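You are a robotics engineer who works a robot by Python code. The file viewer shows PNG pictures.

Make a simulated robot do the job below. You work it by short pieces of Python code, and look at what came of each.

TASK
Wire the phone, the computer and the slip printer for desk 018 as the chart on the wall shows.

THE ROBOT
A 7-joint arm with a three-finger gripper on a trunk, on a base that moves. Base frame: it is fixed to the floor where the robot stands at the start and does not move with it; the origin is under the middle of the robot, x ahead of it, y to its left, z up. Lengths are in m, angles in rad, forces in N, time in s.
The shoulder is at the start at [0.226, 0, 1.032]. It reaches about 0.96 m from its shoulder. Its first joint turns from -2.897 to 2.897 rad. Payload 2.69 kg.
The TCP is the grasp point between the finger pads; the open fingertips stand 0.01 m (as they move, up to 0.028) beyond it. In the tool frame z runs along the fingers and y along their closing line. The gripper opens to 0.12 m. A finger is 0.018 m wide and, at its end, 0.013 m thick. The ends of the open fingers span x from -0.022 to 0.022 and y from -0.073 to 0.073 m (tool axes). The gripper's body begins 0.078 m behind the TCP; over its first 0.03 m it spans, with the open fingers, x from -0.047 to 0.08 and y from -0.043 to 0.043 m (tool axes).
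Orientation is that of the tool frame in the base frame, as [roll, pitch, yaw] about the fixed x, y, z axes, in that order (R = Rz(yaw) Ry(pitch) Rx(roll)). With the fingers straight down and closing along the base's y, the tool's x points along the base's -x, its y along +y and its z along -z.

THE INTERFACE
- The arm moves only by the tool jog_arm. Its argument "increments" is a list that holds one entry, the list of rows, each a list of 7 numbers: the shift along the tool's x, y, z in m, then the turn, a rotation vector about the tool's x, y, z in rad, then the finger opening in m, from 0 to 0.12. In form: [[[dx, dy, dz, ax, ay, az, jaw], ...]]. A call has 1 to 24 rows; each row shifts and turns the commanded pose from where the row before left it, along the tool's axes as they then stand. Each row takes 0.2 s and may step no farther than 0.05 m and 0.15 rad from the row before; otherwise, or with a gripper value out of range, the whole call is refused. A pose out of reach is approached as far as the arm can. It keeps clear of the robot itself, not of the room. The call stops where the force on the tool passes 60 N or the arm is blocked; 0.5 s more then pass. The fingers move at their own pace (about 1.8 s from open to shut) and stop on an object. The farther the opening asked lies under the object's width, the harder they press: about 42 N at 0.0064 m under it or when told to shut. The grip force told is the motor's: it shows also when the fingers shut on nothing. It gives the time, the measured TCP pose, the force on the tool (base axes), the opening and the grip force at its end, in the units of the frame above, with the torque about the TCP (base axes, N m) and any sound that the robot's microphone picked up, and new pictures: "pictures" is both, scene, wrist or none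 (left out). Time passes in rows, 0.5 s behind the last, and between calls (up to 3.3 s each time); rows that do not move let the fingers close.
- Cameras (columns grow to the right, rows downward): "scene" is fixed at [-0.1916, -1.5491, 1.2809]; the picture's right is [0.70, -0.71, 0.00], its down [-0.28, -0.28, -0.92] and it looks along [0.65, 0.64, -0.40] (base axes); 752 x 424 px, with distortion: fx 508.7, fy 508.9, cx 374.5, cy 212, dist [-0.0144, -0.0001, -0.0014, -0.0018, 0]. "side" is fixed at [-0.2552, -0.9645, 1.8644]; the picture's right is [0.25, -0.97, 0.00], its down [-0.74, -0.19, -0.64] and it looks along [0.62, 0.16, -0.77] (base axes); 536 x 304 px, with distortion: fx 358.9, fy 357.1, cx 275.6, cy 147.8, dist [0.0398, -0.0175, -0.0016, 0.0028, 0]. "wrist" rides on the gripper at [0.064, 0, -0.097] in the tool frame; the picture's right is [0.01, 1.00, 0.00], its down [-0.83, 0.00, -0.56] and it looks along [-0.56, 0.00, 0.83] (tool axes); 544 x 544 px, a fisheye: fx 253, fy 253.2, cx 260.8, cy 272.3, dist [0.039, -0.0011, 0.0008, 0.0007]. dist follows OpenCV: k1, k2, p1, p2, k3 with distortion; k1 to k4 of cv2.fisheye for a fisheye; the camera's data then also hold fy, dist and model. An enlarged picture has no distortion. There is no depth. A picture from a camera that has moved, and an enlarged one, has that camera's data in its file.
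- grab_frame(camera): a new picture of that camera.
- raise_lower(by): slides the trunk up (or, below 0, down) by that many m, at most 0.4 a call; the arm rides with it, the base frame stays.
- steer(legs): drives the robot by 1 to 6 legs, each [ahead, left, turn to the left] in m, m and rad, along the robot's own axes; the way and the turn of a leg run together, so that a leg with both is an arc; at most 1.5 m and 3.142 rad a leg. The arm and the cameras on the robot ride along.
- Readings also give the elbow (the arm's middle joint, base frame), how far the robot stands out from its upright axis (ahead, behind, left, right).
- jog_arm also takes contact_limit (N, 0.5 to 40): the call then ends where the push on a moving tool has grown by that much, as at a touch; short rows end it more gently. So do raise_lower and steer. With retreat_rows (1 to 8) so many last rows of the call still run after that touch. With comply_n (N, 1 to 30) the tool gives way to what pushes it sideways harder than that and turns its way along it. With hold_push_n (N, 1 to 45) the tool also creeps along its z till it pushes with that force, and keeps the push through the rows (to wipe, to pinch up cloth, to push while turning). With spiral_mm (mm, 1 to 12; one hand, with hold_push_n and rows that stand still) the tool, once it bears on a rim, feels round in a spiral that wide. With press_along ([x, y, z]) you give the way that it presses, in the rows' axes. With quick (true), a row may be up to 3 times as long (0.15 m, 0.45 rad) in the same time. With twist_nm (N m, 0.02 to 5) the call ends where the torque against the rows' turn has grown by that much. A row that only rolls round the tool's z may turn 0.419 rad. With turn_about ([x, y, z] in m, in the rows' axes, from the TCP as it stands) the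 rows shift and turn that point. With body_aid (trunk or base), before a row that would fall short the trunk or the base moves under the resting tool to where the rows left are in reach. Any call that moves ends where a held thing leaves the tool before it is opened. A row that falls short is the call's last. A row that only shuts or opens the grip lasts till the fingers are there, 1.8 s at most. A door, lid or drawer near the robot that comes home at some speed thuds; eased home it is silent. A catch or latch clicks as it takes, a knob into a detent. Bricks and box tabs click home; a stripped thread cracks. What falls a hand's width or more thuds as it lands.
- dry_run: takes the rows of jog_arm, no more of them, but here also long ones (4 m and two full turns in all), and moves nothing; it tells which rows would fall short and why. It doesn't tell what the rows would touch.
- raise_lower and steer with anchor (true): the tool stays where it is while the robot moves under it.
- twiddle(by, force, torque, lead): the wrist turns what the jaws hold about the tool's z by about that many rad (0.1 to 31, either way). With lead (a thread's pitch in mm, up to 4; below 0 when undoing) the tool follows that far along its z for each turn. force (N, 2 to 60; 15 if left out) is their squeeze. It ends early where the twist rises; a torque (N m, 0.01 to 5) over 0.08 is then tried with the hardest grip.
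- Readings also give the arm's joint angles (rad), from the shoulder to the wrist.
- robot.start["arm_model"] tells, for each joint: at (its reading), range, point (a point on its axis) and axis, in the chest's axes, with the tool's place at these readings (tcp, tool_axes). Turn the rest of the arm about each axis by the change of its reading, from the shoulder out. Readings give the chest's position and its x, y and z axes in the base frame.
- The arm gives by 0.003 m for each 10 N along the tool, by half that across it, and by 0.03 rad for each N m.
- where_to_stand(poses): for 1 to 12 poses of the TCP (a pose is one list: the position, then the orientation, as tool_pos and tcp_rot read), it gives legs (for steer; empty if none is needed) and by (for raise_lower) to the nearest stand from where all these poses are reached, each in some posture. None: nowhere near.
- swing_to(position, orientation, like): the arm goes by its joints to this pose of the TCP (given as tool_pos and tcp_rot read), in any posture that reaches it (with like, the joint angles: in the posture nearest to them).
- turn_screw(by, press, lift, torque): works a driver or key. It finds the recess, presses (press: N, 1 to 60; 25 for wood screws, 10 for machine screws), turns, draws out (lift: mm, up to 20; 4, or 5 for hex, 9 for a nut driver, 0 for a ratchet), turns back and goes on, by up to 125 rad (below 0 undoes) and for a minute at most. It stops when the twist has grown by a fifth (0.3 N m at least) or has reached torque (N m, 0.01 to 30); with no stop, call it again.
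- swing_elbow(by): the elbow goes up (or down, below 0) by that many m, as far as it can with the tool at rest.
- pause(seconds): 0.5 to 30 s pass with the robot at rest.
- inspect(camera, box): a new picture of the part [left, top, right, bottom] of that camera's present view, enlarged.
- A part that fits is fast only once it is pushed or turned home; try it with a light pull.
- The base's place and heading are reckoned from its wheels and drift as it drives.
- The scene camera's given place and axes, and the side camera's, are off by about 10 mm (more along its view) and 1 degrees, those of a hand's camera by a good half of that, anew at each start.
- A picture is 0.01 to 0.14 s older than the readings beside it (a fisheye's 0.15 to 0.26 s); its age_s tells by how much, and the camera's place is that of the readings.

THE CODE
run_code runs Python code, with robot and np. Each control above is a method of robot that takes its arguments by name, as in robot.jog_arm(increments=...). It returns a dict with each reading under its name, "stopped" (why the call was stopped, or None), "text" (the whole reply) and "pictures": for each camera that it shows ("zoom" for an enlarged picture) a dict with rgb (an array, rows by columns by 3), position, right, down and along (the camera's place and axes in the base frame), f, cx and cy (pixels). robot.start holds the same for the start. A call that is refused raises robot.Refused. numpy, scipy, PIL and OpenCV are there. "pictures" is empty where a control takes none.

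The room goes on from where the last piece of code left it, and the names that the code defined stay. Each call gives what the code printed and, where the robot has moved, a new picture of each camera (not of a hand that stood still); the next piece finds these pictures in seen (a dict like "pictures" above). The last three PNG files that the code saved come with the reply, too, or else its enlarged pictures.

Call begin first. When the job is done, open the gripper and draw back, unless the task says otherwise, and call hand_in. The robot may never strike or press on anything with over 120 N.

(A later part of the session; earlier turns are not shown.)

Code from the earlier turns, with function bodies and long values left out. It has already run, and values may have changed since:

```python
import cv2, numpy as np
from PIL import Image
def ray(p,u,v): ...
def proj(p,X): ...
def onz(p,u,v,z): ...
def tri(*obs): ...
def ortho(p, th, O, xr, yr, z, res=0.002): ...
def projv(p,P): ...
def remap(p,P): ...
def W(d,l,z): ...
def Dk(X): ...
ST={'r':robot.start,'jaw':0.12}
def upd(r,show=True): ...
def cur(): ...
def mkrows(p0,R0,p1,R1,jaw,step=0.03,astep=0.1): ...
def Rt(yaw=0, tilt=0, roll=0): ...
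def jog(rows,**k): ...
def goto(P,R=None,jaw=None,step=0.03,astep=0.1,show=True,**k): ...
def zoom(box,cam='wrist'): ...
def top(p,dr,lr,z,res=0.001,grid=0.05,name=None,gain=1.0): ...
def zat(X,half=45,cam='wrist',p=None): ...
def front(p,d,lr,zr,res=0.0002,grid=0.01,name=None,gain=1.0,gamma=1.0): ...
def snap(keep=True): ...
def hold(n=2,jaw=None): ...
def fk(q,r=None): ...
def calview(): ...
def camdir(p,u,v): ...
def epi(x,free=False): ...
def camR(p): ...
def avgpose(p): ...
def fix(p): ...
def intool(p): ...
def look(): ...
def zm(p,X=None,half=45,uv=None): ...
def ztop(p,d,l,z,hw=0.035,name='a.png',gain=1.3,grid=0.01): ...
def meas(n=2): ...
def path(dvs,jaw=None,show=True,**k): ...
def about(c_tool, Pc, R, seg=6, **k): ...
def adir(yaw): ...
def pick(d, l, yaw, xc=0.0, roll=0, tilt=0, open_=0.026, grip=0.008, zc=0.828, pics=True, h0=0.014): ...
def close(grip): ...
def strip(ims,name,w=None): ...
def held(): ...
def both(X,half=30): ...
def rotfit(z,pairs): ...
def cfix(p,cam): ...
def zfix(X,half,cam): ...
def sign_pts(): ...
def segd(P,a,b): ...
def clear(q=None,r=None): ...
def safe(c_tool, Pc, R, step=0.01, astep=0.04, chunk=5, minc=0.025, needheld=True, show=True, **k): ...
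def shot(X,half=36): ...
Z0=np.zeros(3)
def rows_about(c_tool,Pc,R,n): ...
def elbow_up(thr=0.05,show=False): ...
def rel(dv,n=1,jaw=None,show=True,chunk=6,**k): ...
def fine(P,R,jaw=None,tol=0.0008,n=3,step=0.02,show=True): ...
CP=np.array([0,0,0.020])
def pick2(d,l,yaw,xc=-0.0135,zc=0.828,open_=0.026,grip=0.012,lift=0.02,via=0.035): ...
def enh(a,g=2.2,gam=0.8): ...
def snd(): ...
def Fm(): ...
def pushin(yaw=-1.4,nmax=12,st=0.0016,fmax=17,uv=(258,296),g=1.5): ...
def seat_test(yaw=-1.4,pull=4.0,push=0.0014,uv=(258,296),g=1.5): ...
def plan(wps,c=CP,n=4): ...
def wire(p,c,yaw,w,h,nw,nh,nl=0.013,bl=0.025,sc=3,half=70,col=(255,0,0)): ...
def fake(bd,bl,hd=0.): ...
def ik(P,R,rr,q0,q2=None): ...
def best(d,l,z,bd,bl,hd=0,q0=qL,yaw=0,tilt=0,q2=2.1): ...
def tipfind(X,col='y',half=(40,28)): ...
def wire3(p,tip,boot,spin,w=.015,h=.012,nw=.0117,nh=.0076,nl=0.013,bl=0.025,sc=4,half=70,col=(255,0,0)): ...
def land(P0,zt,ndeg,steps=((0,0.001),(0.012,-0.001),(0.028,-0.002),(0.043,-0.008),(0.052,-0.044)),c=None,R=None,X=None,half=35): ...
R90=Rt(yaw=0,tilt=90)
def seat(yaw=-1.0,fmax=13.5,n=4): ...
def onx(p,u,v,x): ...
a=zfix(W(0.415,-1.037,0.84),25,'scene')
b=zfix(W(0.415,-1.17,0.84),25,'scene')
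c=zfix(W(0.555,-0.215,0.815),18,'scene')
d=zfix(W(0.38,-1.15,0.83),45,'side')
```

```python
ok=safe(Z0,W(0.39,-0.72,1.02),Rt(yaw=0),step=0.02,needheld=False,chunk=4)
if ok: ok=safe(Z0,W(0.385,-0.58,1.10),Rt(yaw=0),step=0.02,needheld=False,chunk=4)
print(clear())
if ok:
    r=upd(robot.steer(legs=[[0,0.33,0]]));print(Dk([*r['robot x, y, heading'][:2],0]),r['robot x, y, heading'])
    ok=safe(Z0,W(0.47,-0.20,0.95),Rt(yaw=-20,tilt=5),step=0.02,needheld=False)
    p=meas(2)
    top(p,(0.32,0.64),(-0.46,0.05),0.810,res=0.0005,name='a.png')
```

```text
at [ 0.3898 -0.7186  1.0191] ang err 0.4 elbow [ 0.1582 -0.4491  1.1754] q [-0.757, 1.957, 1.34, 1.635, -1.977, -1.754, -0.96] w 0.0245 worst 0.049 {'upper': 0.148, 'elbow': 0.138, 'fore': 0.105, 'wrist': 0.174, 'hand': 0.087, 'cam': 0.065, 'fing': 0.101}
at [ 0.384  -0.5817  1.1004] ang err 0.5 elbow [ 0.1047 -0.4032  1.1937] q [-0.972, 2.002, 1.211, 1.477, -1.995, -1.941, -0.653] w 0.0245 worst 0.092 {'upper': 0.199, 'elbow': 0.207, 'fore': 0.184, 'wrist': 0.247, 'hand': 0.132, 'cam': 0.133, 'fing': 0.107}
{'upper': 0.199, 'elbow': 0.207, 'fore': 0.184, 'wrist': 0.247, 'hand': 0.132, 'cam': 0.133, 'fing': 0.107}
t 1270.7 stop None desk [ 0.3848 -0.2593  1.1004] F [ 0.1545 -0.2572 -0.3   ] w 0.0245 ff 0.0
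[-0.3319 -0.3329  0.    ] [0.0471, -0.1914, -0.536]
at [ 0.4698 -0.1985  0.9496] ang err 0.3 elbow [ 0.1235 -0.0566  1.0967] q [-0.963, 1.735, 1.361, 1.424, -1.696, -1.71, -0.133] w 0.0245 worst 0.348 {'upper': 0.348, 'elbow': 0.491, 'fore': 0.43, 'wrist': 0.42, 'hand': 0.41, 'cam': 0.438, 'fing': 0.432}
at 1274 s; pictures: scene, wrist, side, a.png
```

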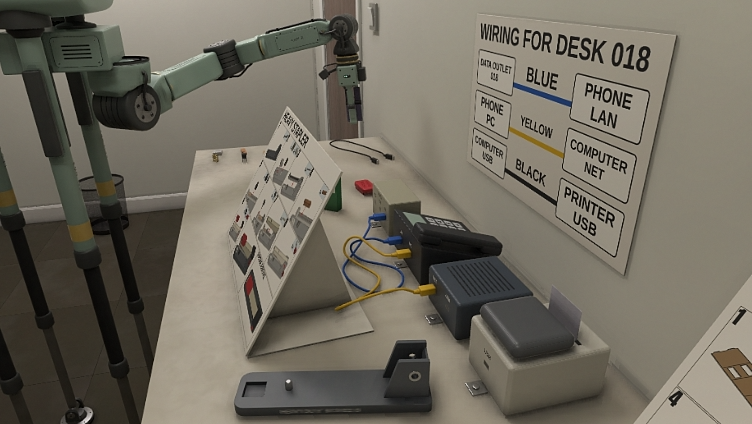

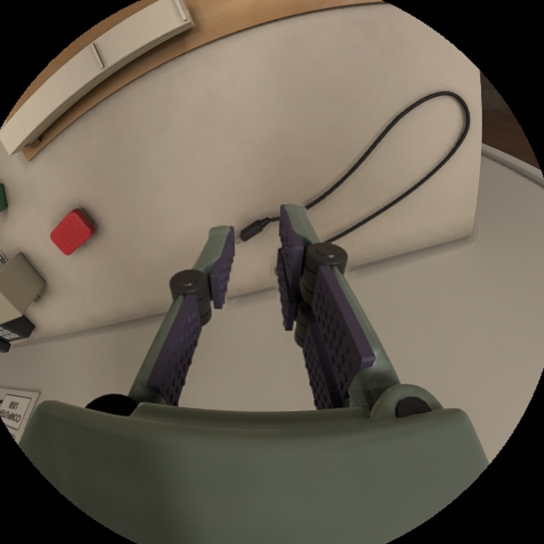

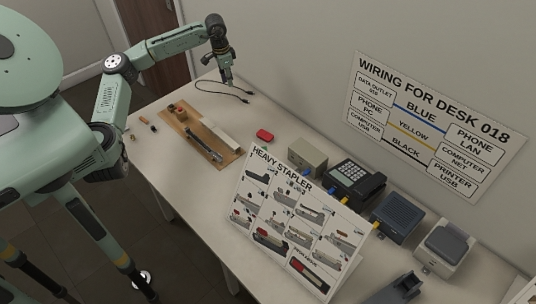

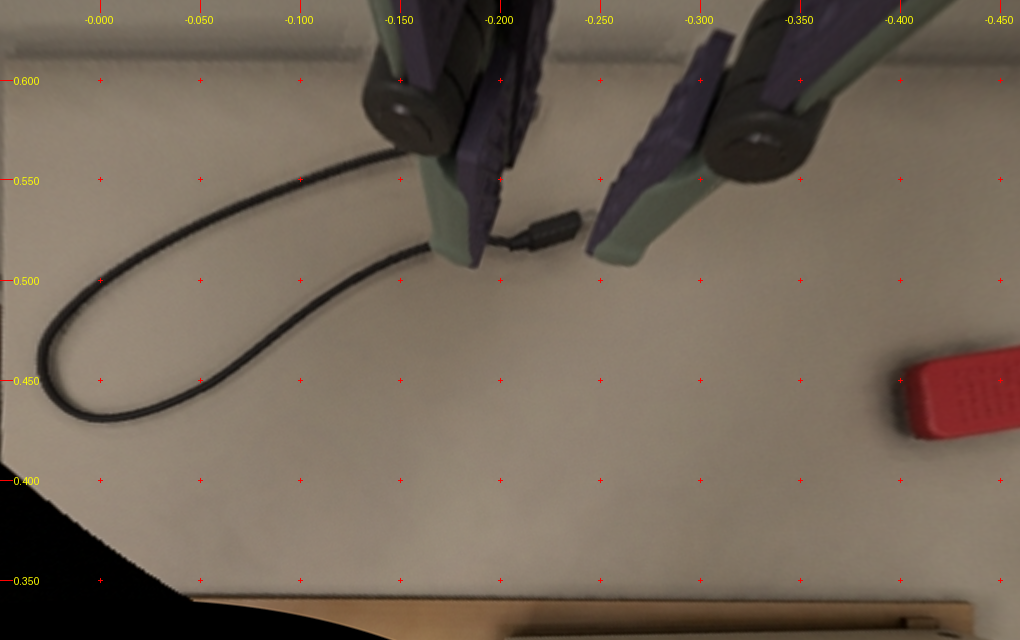

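```python
hold(2,0.022)
p=fine(W(0.515,-0.225,0.90),Rt(yaw=-68),n=1,step=0.015)
p=fine(W(0.524,-0.226,0.86),Rt(yaw=-68),n=2,step=0.01)
ztop(p,0.526,-0.227,0.817,0.03,'a.png')
Image.fromarray(enh(zm(p,uv=(261,220),half=70)['rgb'],1.6)).save('b.png')
Image.fromarray(zfix(W(0.55,-0.22,1.0),110,'scene')['rgb']).save('c.png')
```

```text
fine [ 0.5139 -0.2254  0.8997] err [1.0502 0.4049 0.2567] [-0.0893 -0.1267 -0.0112] F [ 0.278  -0.2879  0.05  ] w 0.0224 ('upper', 0.349)
fine [ 0.5239 -0.2247  0.8592] err [ 0.0655 -1.2954  0.7637] [-0.0699 -0.1915 -0.0424] F [-0.1233 -0.2608 -0.19  ] w 0.0224 ('upper', 0.346)
at 1282 s; pictures: scene, wrist, side, a.png, b.png, c.png
```

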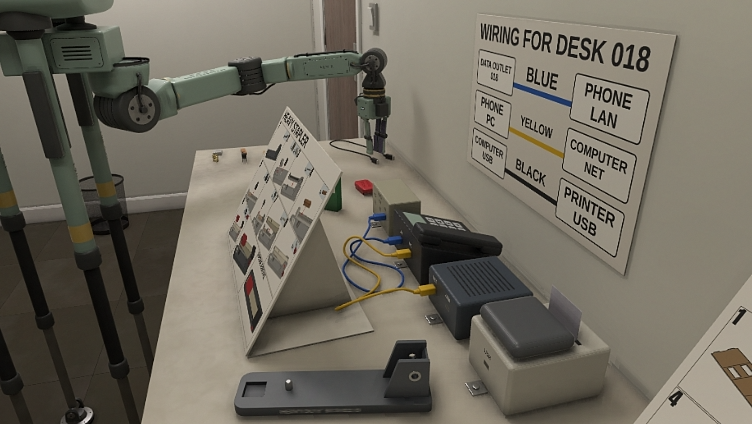

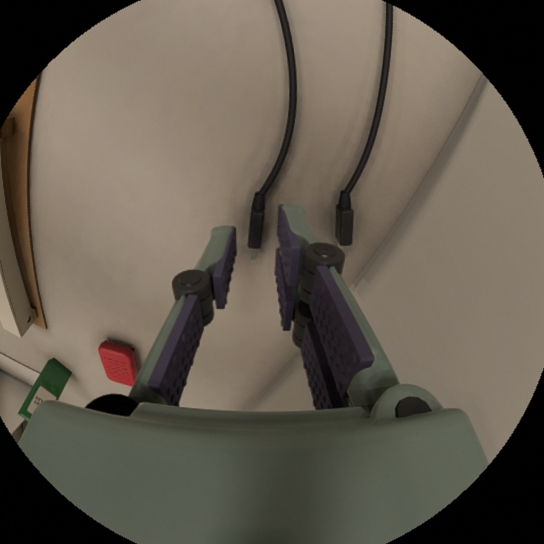

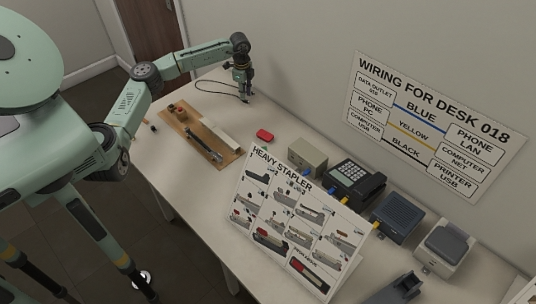

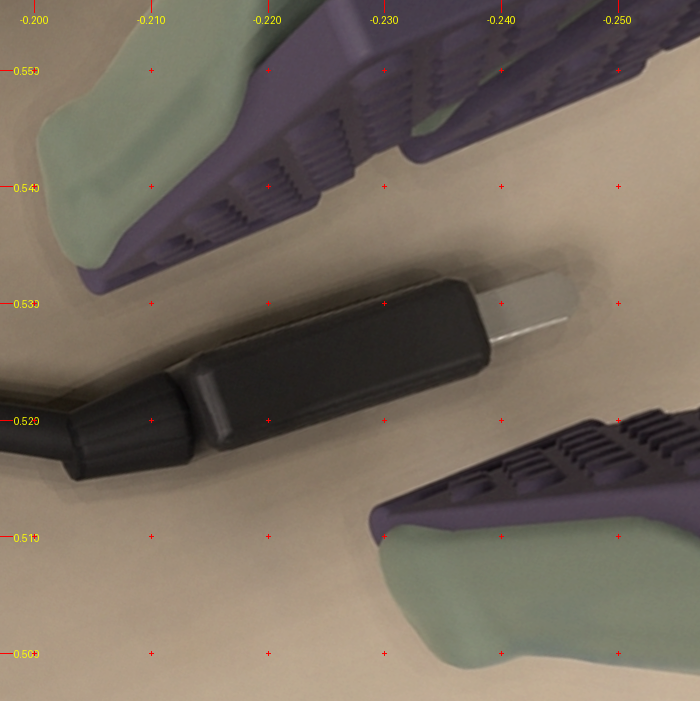

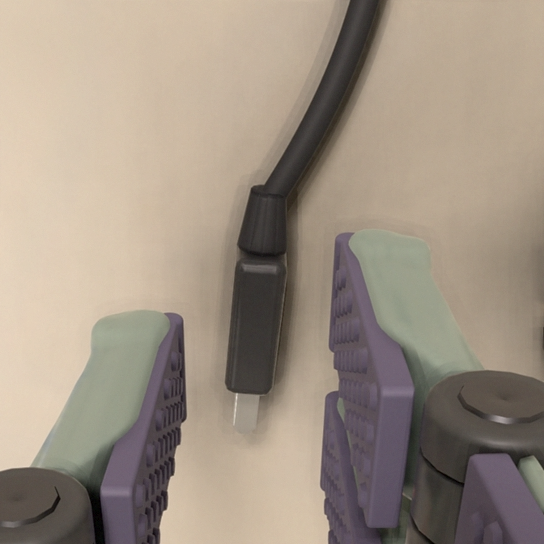

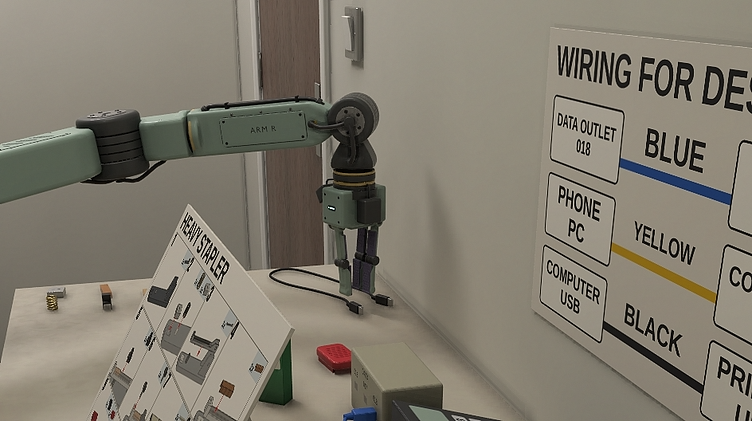

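```python
hold(2,0.03)
p=fine(W(0.5255,-0.2265,0.8385),Rt(yaw=-73.4),step=0.008)
ims=[enh(zm(p,uv=(261,235),half=70)['rgb'],1.6)]
for s in (0.014,0.005,0.005):
    rel(s*adir(-73.4-90),max(2,int(s/0.002)),contact_limit=3);p=meas(3)
    ims.append(enh(zm(p,uv=(261,235),half=70)['rgb'],1.6))
strip(ims,'a.png',400)
```

```text
fine [ 0.5255 -0.2263  0.8383] err [-0.0319 -0.218   0.2485] [-0.0257  0.0126  0.0267] F [0.3068 0.3243 0.03  ] w 0.0307 ('upper', 0.345)
t 1288.2 stop None desk [ 0.5122 -0.2305  0.8393] F [-0.0853 -0.6346  0.8   ] w 0.0307 ff 0.1
   clear ('upper', 0.346)
t 1290.5 stop None desk [ 0.5085 -0.2314  0.8412] F [0.188  1.0463 0.2   ] w 0.0307 ff 0.1
   clear ('upper', 0.349)
t 1292.8 stop None desk [ 0.5037 -0.2337  0.8403] F [-0.8064  0.5654  0.7   ] w 0.0307 ff 0.2
   clear ('upper', 0.35)
at 1294 s; pictures: scene, wrist, side, a.png
```

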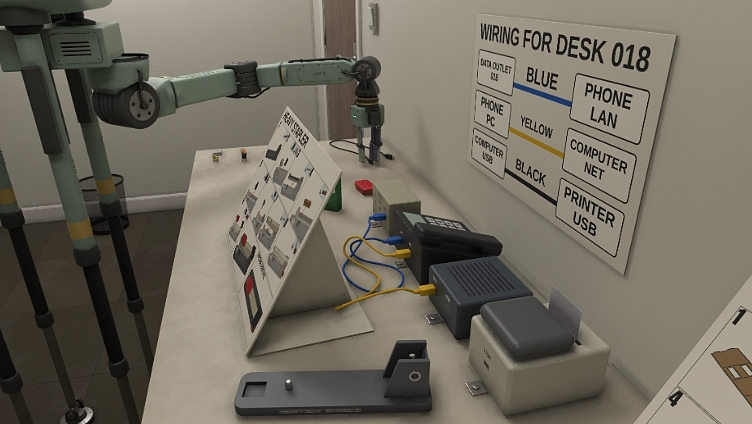

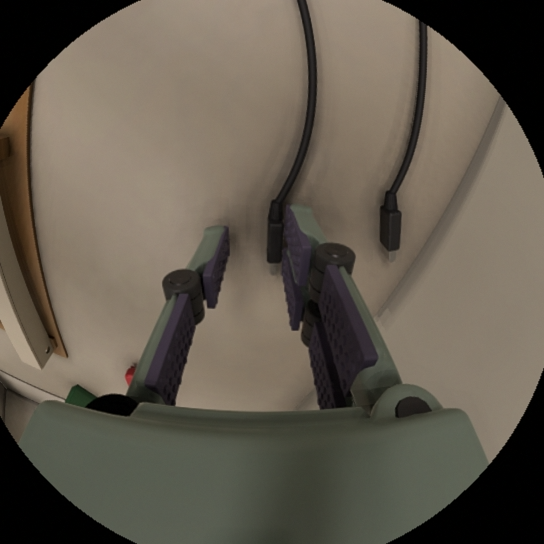

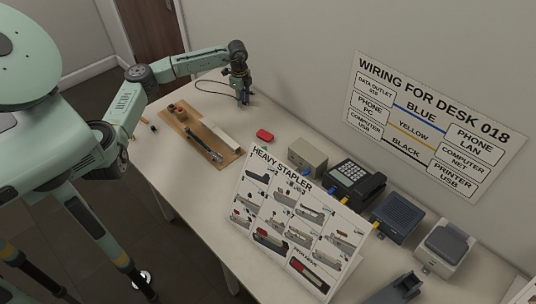

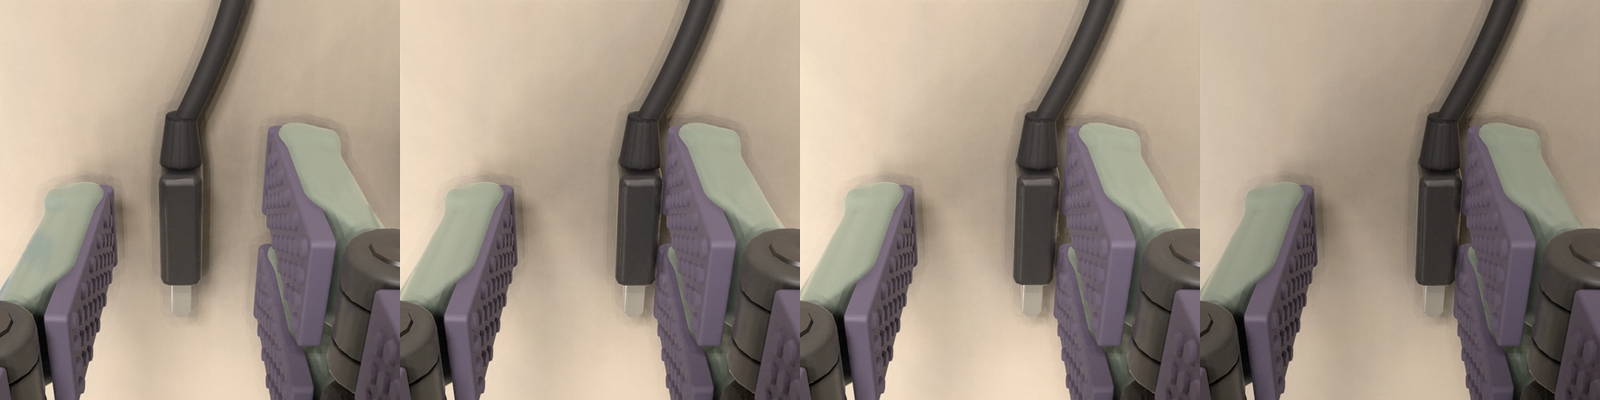

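```python
u_=adir(-73.4-90)
rel(-0.004*u_,2,show=False);rel([0,0,-0.007],3,show=False);rel(0.004*u_,2,show=False);p=meas(2)
ims=[enh(zm(p,uv=(261,235),half=70)['rgb'],1.6)]
for k in range(3):
    rel(0.0045*u_+[0,0,0.003],2);p=meas(2)
    ims.append(enh(zm(p,uv=(261,235),half=70)['rgb'],1.6))
strip(ims,'a.png',400)
```

```text
t 1297.2 stop None desk [ 0.4994 -0.2349  0.8368] F [ 0.1207 -0.9775  0.2   ] w 0.0307 ff 0.0
   clear ('upper', 0.35)
t 1298.7 stop None desk [ 0.4933 -0.2368  0.8372] F [0.6515 0.2748 0.    ] w 0.0307 ff 0.1
   clear ('upper', 0.35)
t 1299.9 stop None desk [ 0.4893 -0.2369  0.8405] F [ 0.8917  0.0692 -0.3   ] w 0.0307 ff 0.0
   clear ('upper', 0.35)
at 1301 s; pictures: scene, wrist, side, a.png
```

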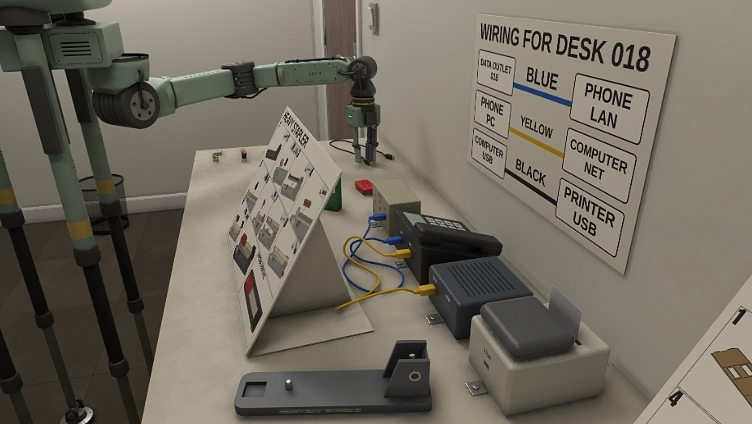

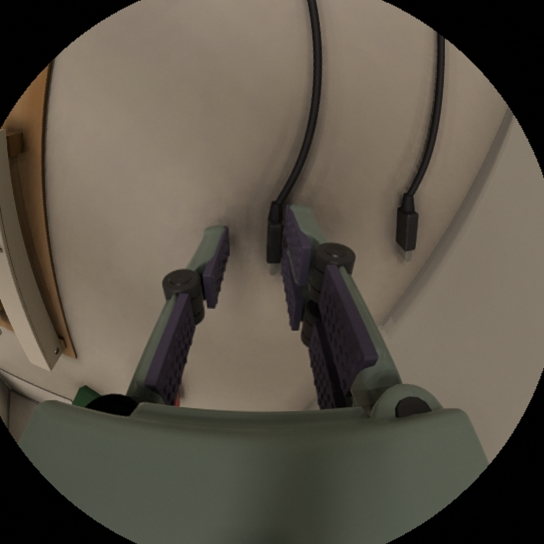

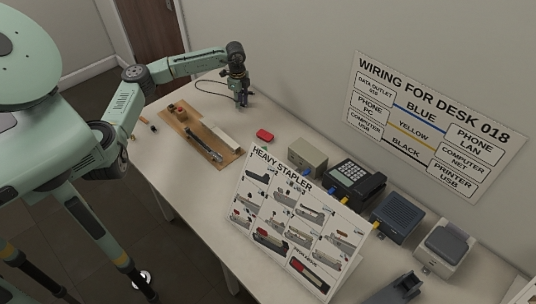

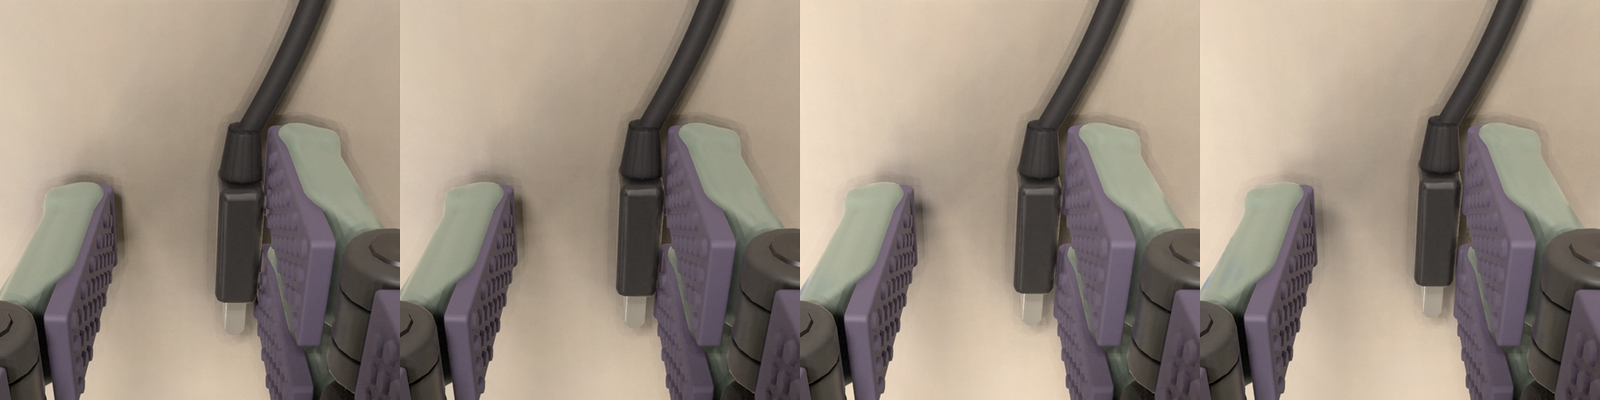

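```python
rel(-0.0105*u_+[0,0,0.008],4);hold(2,0.02);p=meas(3)
P_=Dk(p['P']);ztop(p,round(P_[0],3),round(P_[1],3),0.819,0.03,'a.png')
```

```text
t 1301.6 stop None desk [ 0.4991 -0.2355  0.8479] F [ 0.3083  0.6519 -0.4   ] w 0.0307 ff 0.1
   clear ('upper', 0.35)
at 1303 s; pictures: scene, wrist, side, a.png
```

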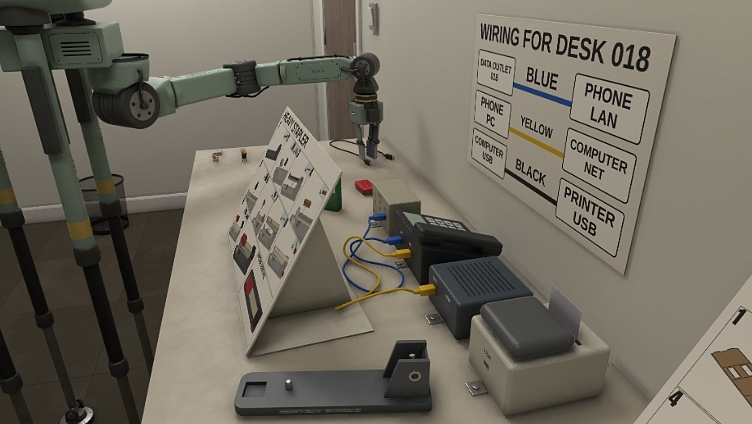

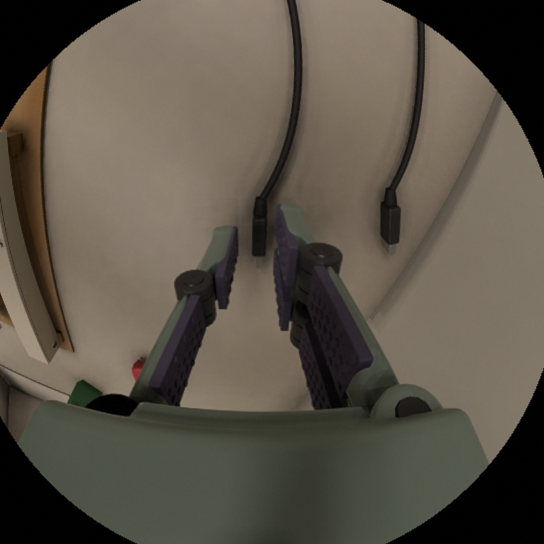

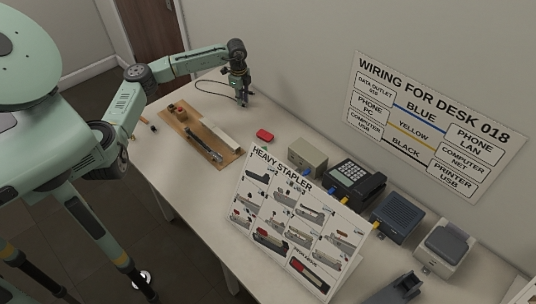

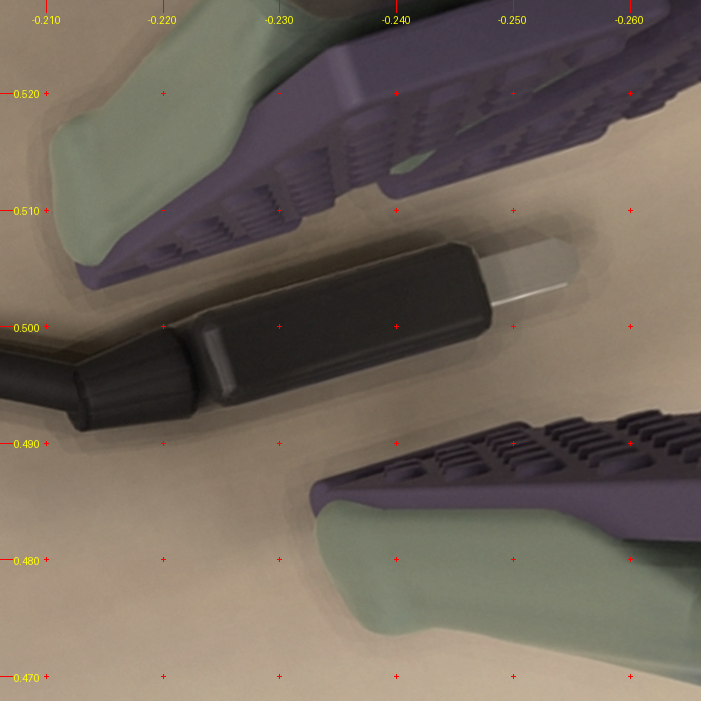

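```python
print(pick2(0.500,-0.2355,-76,xc=-0.002,open_=0.02,grip=0.0045,lift=0.03,via=0))
```

```text
fine [ 0.5013 -0.2344  0.8425] err [-1.7999  0.8619  0.5498] [-0.1183 -0.2241  0.0205] F [-0.1699  0.1079 -0.22  ] w 0.0203 ('upper', 0.35)
touch z 0.8285999999999999 stopped in row 4: the force on the tool changed by as much as was asked; the commanded pose now lies on the row's line, as far along as the tool got
t 1313.8 stop None desk [ 0.5004 -0.2356  0.8312] F [ 0.0515 -0.0857  0.2   ] w 0.0093 ff 30.6
t 1316.6 stop None desk [ 0.501  -0.234   0.8599] F [0.0681 0.8575 0.1   ] w 0.0093 ff 29.8
   clear ('upper', 0.35)
t 1317.9 stop None desk [ 0.501  -0.234   0.8594] F [ 0.3944  0.1203 -0.9   ] w 0.0093 ff 29.6
True
at 1318 s; pictures: scene, wrist, side, a.png
```

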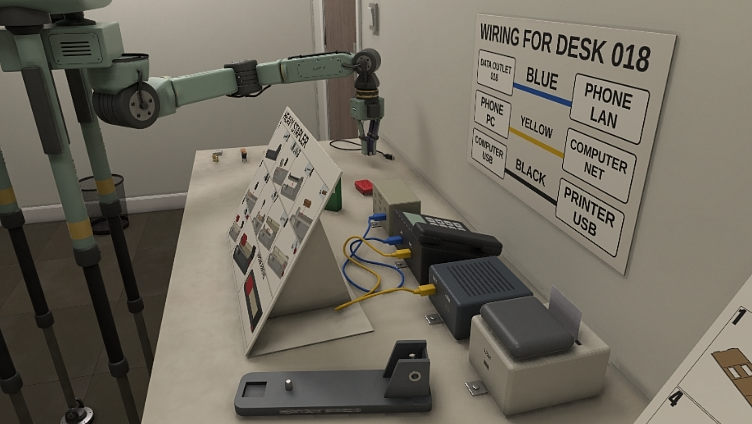

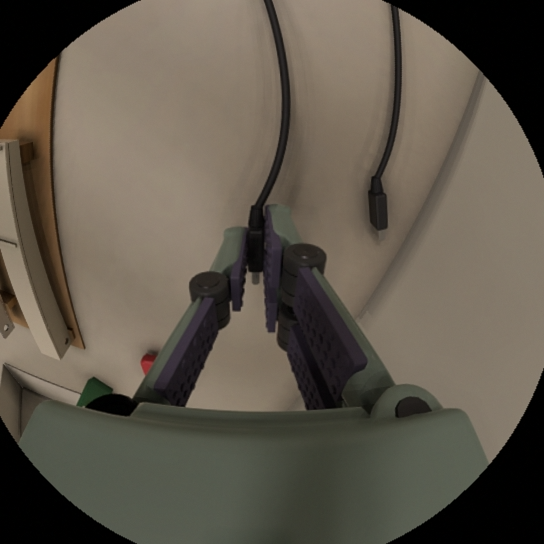

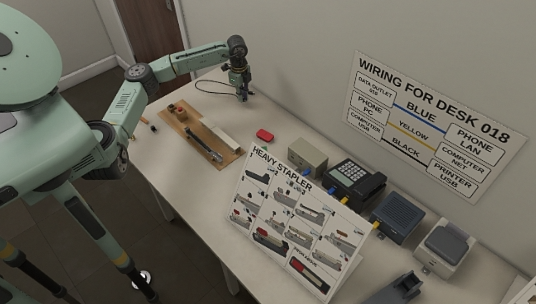

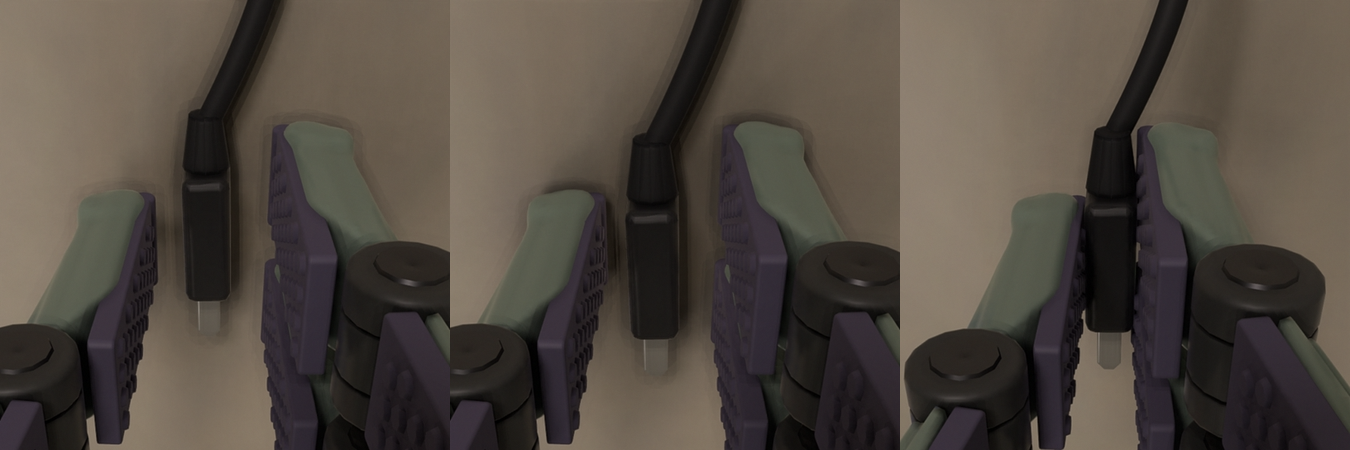

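```python
wps=[(W(0.47,-0.19,0.98),Rt(yaw=-55,tilt=10)),(W(0.47,-0.15,1.15),Rt(yaw=-30,tilt=45)),(W(0.48,-0.14,1.30),Rt(yaw=-5,tilt=78)),(W(0.48,-0.13,1.47),Rt(yaw=5,tilt=90))]
t=plan(wps,CP);print(t)
ims=[]
if 'every row' in t:
    for Pc,R in wps[:3]:
        ok=safe(CP,Pc,R,step=0.01,astep=0.04,chunk=12)
        ims.append(zfix(W(0.5,-0.13,0.86),45,'side')['rgb'])
        if not ok: break
    strip(ims,'a.png',500)
```

```text
every row is in reach
at [ 0.4703 -0.1907  0.9807] ang err 0.3 elbow [ 0.1258 -0.0569  1.0973] q [-0.96, 1.712, 1.204, 1.328, -1.717, -1.808, 0.527] w 0.0093 worst 0.348 {'upper': 0.348, 'elbow': 0.491, 'fore': 0.463, 'wrist': 0.463, 'hand': 0.428, 'cam': 0.489, 'fing': 0.444}
at [ 0.4705 -0.1506  1.1506] ang err 0.3 elbow [ 0.0445 -0.0058  1.0933] q [-1.211, 1.681, 0.869, 1.473, -1.778, -1.503, 0.148] w 0.0093 worst 0.348 {'upper': 0.348, 'elbow': 0.558, 'fore': 0.551, 'wrist': 0.554, 'hand': 0.49, 'cam': 0.526, 'fing': 0.483}
at [ 0.4792 -0.1421  1.3   ] ang err 0.4 elbow [0.0034 0.0068 1.1033] q [-1.328, 1.691, 0.773, 1.777, -1.311, -1.068, -0.45] w 0.0093 worst 0.347 {'upper': 0.348, 'elbow': 0.584, 'fore': 0.521, 'wrist': 0.508, 'hand': 0.501, 'cam': 0.504, 'fing': 0.523}
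at 1332 s; pictures: scene, wrist, side, a.png
```

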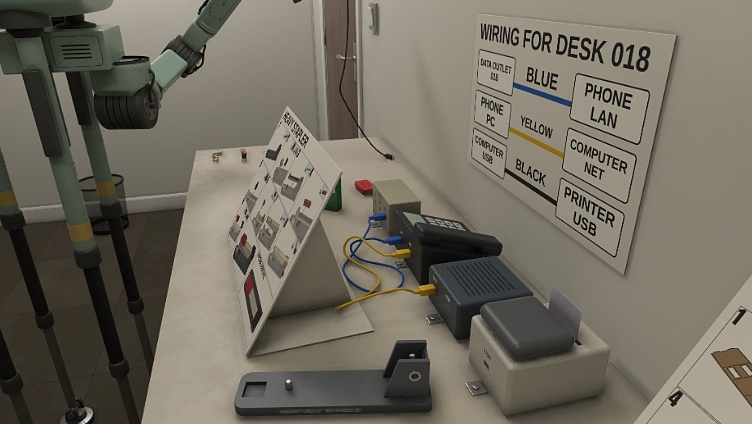

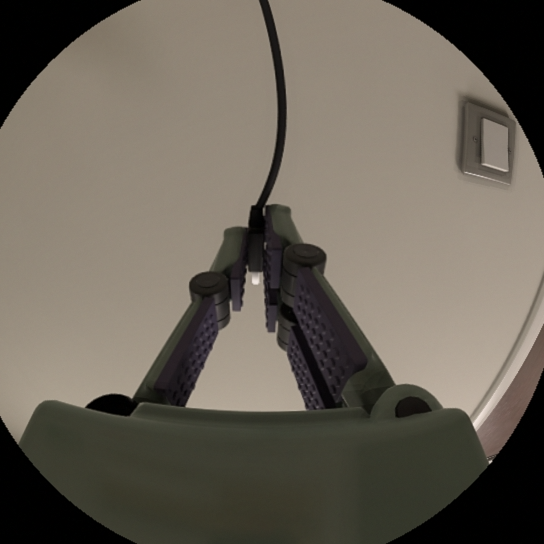

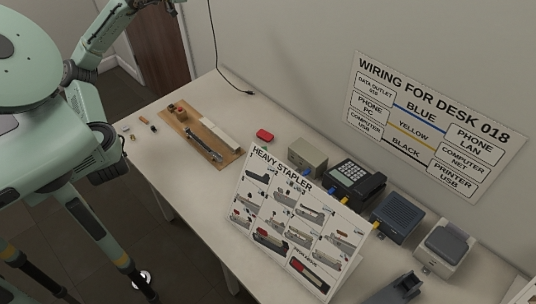

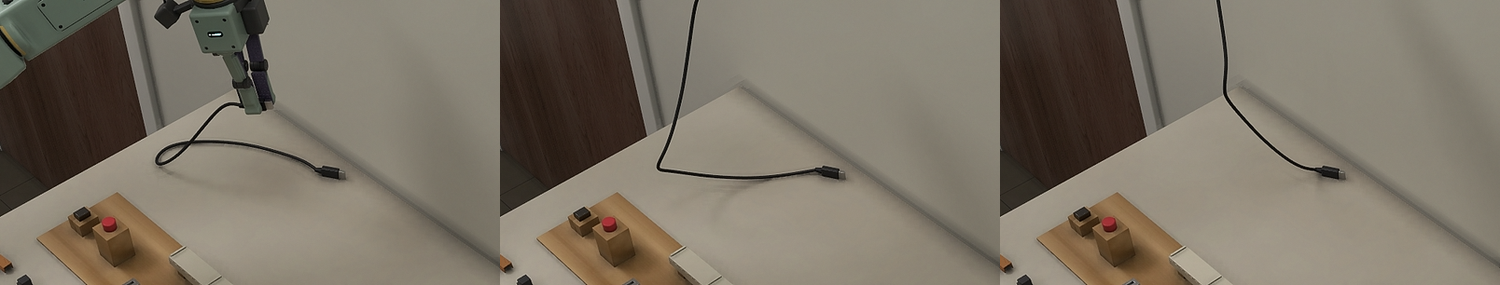

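```python
ims=[]
for Pc,R in [(W(0.51,-0.17,1.38),Rt(yaw=0,tilt=88)),(W(0.52,-0.18,1.44),Rt(yaw=0,tilt=90)),(W(0.48,-0.13,1.45),Rt(yaw=0,tilt=90))]:
    ok=safe(CP,Pc,R,step=0.003,astep=0.03,chunk=12);hold(5)
    X=Pc-[0,0,0.58]
    ims.append(shot(X,35))
    if not ok: break
strip(ims,'a.png',450)
upd(robot.pause(seconds=10),False)
a,b=tipfind(X,half=(30,20))
Image.fromarray(enh(a['rgb'],1.6)).save('b.png');Image.fromarray(enh(b['rgb'],1.6)).save('c.png')
```

```text
at [ 0.5101 -0.168   1.3796] ang err 0.5 elbow [ 0.0397 -0.0164  1.1434] q [-1.211, 1.813, 0.785, 1.681, -1.091, -1.007, -0.639] w 0.0093 worst 0.347 {'upper': 0.348, 'elbow': 0.557, 'fore': 0.5, 'wrist': 0.488, 'hand': 0.493, 'cam': 0.504, 'fing': 0.534}
at [ 0.521  -0.181   1.4401] ang err 0.1 elbow [ 0.0544 -0.04    1.1796] q [-1.138, 1.923, 0.77, 1.524, -1.121, -0.991, -0.602] w 0.0093 worst 0.347 {'upper': 0.347, 'elbow': 0.536, 'fore': 0.511, 'wrist': 0.509, 'hand': 0.514, 'cam': 0.526, 'fing': 0.561}
at [ 0.4802 -0.1304  1.4484] ang err 0.2 elbow [ 0.0255 -0.0215  1.1664] q [-1.239, 1.881, 0.677, 1.534, -1.229, -1.016, -0.483] w 0.0093 worst 0.347 {'upper': 0.347, 'elbow': 0.563, 'fore': 0.551, 'wrist': 0.554, 'hand': 0.559, 'cam': 0.562, 'fing': 0.593}
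at 1366 s; pictures: scene, wrist, side, a.png, b.png, c.png
```

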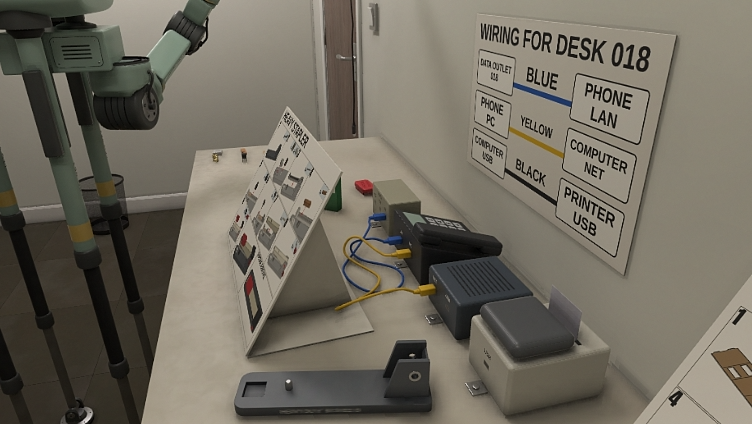

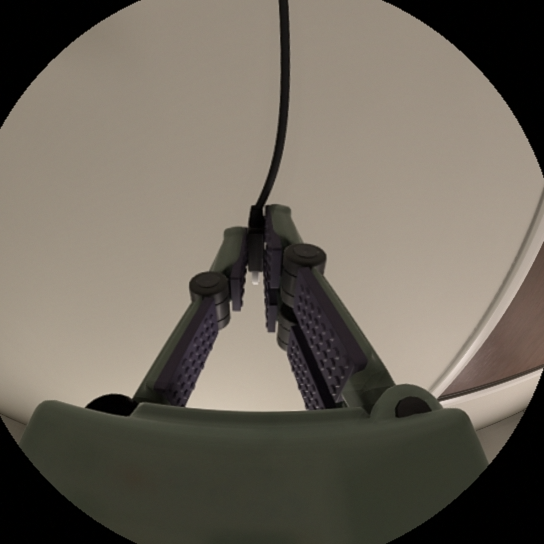

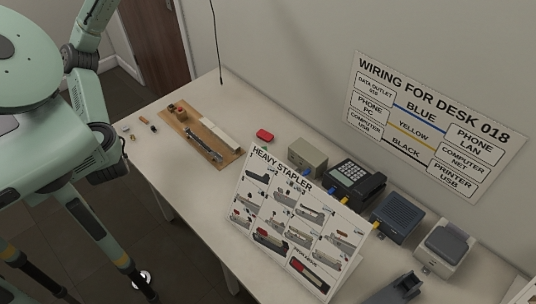

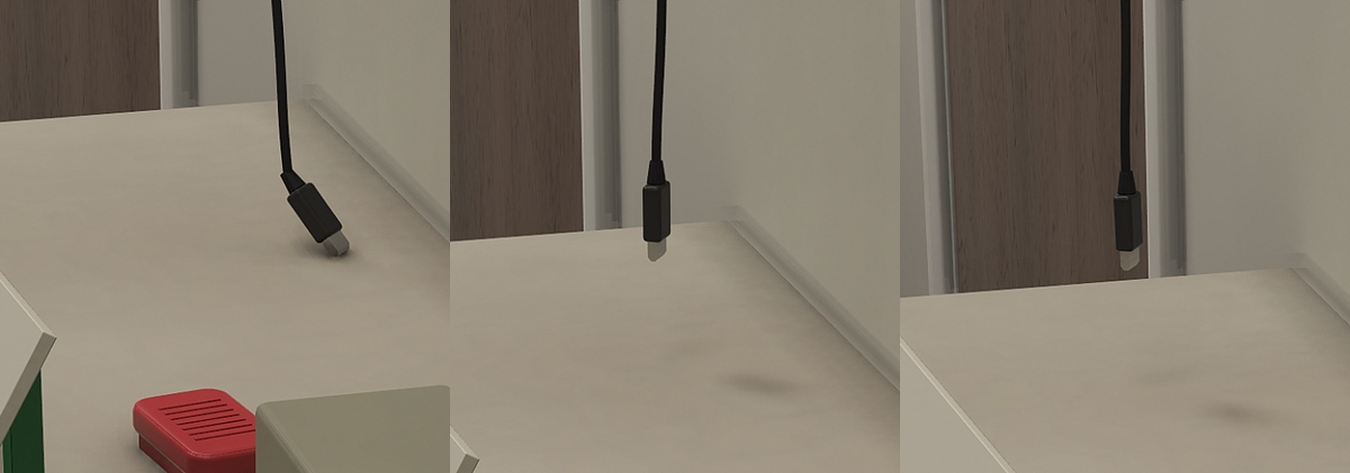

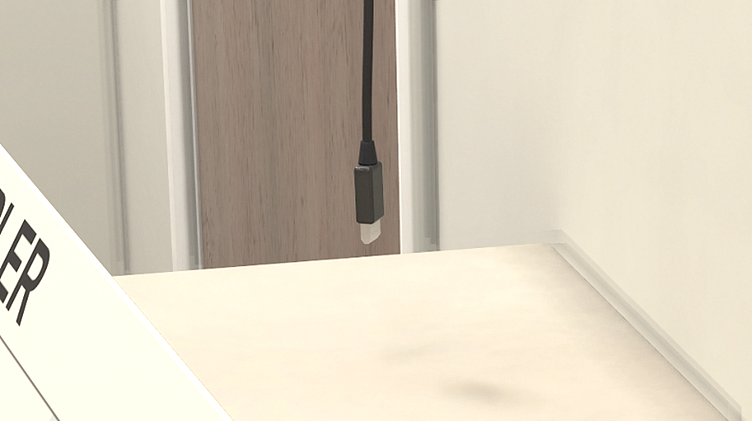

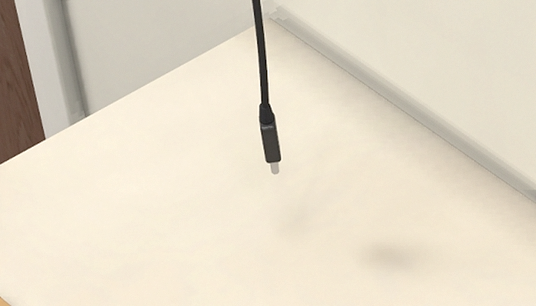

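```python
T_,e=tri((a,371,243),(b,276,173));print(Dk(T_),e,Dk(cur()[0]+cur()[1]@CP))
B_,e=tri((a,367,141),(b,265,104));print(Dk(B_),e)
v=Dk(T_)-Dk(b['position']);print('side azimuth',np.degrees(np.arctan2(v[1],v[0])))
v=Dk(T_)-Dk(a['position']);print('scene azimuth',np.degrees(np.arctan2(v[1],v[0])))
a['rgb']=enh(a['rgb'],1.6)
strip([wire3(a,Dk(T_),Dk(B_),s,w=0.016,h=0.009,nw=0.012,nh=0.0045,nl=0.009,bl=0.025,half=60,sc=4) for s in (-45,-35,-25)],'a.png',480)
```

```text
[ 0.4767 -0.1384  0.86  ] [0.0015, 0.0015] [ 0.4804 -0.1303  1.4481]
[ 0.4775 -0.1349  0.9049] [0.0027, 0.0027]
side azimuth 56.53449792806674
scene azimuth 78.03394784915825
at 1366 s; pictures: a.png
```

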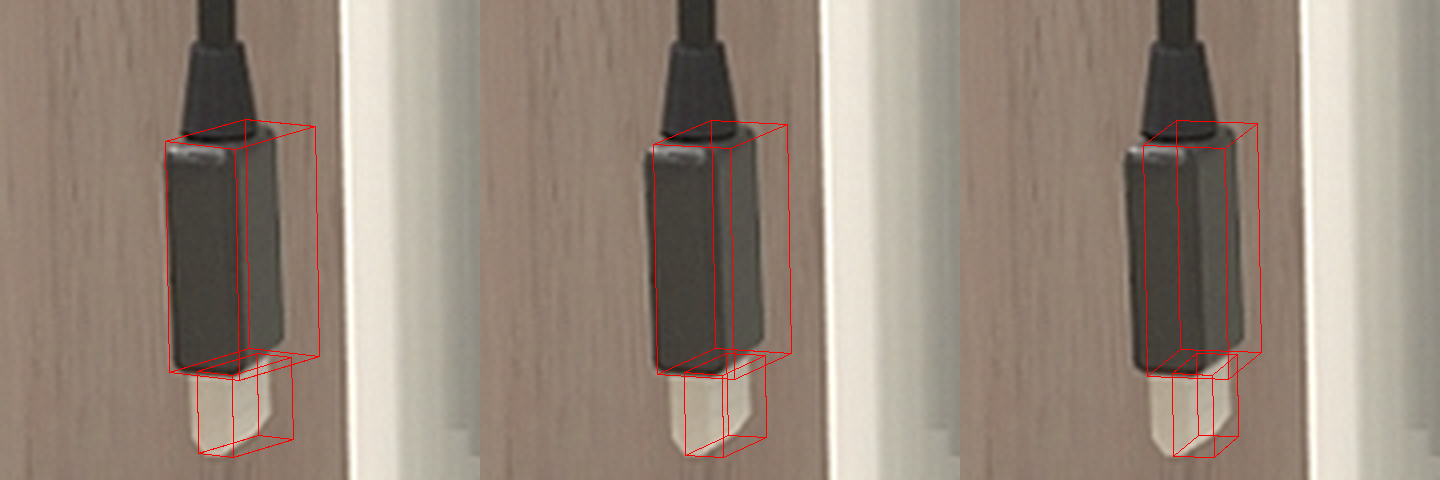

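```python
ok=safe(CP,W(0.512,-0.10,1.43),R90,step=0.002,astep=0.03,chunk=12)
ok=safe(CP,W(0.512,-0.10,1.40),R90,step=0.002,astep=0.03,chunk=12)
upd(robot.pause(seconds=6),False)
land((0.512,-0.10),1.387,147,steps=((0,0.003),(0.002,-0.001),(0.016,-0.004),(0.034,-0.012),(0.046,-0.046)),c=CP,R=R90,X=W(0.495,-0.095,0.825),half=22)
b=zfix(W(0.49,-0.09,0.81),20,'side');Image.fromarray(enh(b['rgb'],1.3)).save('b.png')
```

```text
at [ 0.5106 -0.0996  1.4292] ang err 0.1 elbow [ 0.0385 -0.0189  1.1519] q [-1.208, 1.834, 0.714, 1.461, -1.223, -0.956, -0.394] w 0.0093 worst 0.347 {'upper': 0.347, 'elbow': 0.557, 'fore': 0.556, 'wrist': 0.567, 'hand': 0.572, 'cam': 0.585, 'fing': 0.614}
at [ 0.5126 -0.0987  1.4016] ang err 0.1 elbow [ 0.0324 -0.0117  1.1327] q [-1.234, 1.778, 0.738, 1.541, -1.187, -0.934, -0.435] w 0.0093 worst 0.347 {'upper': 0.347, 'elbow': 0.563, 'fore': 0.549, 'wrist': 0.55, 'hand': 0.555, 'cam': 0.57, 'fing': 0.597}
at 1395 s; pictures: scene, wrist, side, a.png, b.png
```

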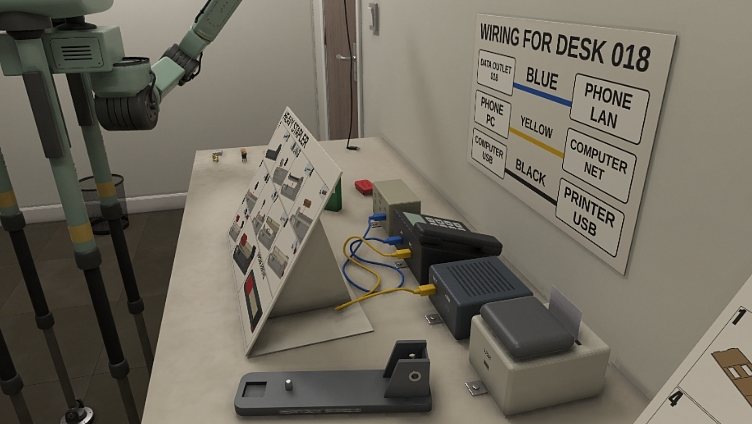

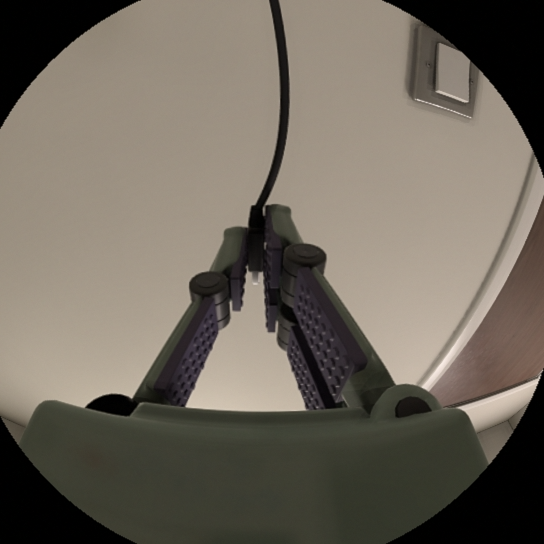

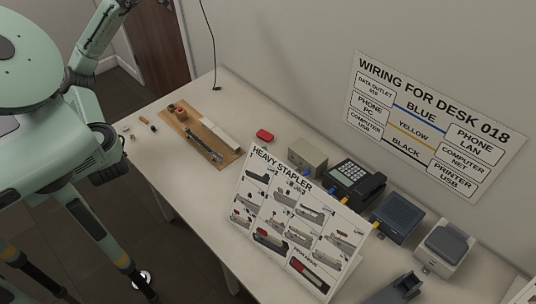

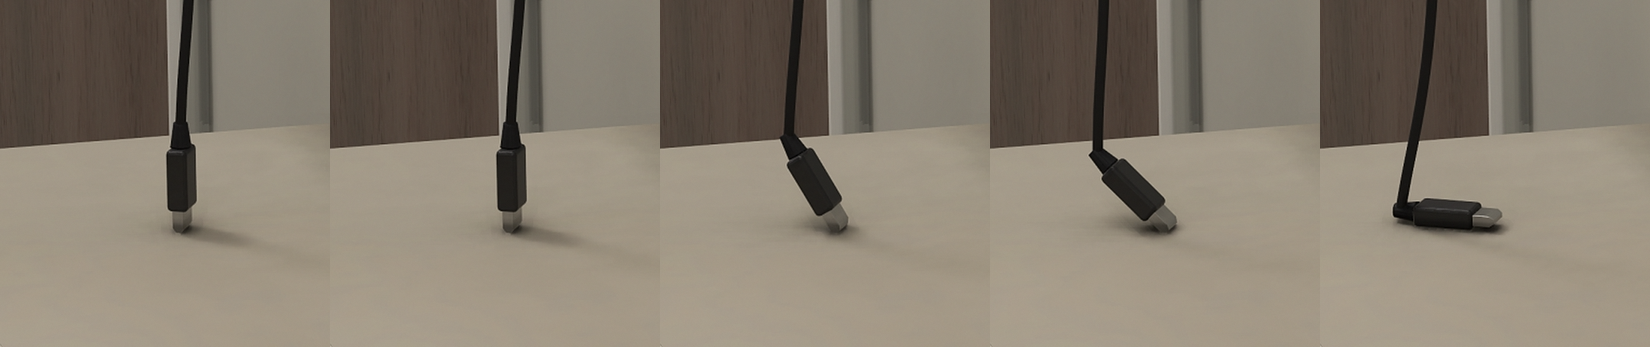

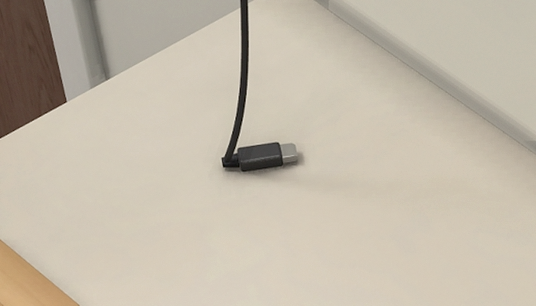

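```python
wps=[(W(0.38,-0.13,1.30),Rt(yaw=-5,tilt=75)),(W(0.40,-0.24,1.20),Rt(yaw=-20,tilt=50)),(W(0.46,-0.37,1.07),Rt(yaw=-45,tilt=20)),(W(0.515,-0.47,0.93),Rt(yaw=-70,tilt=0))]
t=plan(wps,CP);print(t)
ims=[]
if 'every row' in t:
    for Pc,R in wps:
        ok=safe(CP,Pc,R,step=0.008,astep=0.04,chunk=8)
        ims.append(zfix(W(0.46,-0.25,0.84),45,'side')['rgb'])
        if not ok: break
    strip(ims,'a.png',450)
```

```text
every row is in reach
at [ 0.3792 -0.129   1.2994] ang err 0.1 elbow [-0.0693  0.0252  1.0942] q [-1.522, 1.655, 0.634, 1.948, -1.491, -1.196, -0.45] w 0.0093 worst 0.346 {'upper': 0.348, 'elbow': 0.621, 'fore': 0.548, 'wrist': 0.534, 'hand': 0.499, 'cam': 0.506, 'fing': 0.513}
at [ 0.3998 -0.2406  1.1985] ang err 0.3 elbow [-0.0011  0.001   1.1316] q [-1.332, 1.782, 0.782, 1.864, -1.751, -1.407, -0.354] w 0.0093 worst 0.347 {'upper': 0.348, 'elbow': 0.585, 'fore': 0.481, 'wrist': 0.467, 'hand': 0.395, 'cam': 0.42, 'fing': 0.385}
at [ 0.4593 -0.3715  1.072 ] ang err 0.4 elbow [ 0.1493 -0.0995  1.1541] q [-0.829, 1.869, 1.143, 1.501, -1.868, -1.649, -0.014] w 0.0093 worst 0.284 {'upper': 0.348, 'elbow': 0.452, 'fore': 0.369, 'wrist': 0.358, 'hand': 0.285, 'cam': 0.33, 'fing': 0.284}
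at [ 0.515  -0.4666  0.9264] ang err 0.3 elbow [ 0.2385 -0.2458  1.1083] q [-0.337, 1.777, 1.464, 1.096, -1.707, -1.761, 0.445] w 0.0093 worst 0.246 {'upper': 0.303, 'elbow': 0.293, 'fore': 0.246, 'wrist': 0.266, 'hand': 0.249, 'cam': 0.289, 'fing': 0.271}
at 1417 s; pictures: scene, wrist, side, a.png
```

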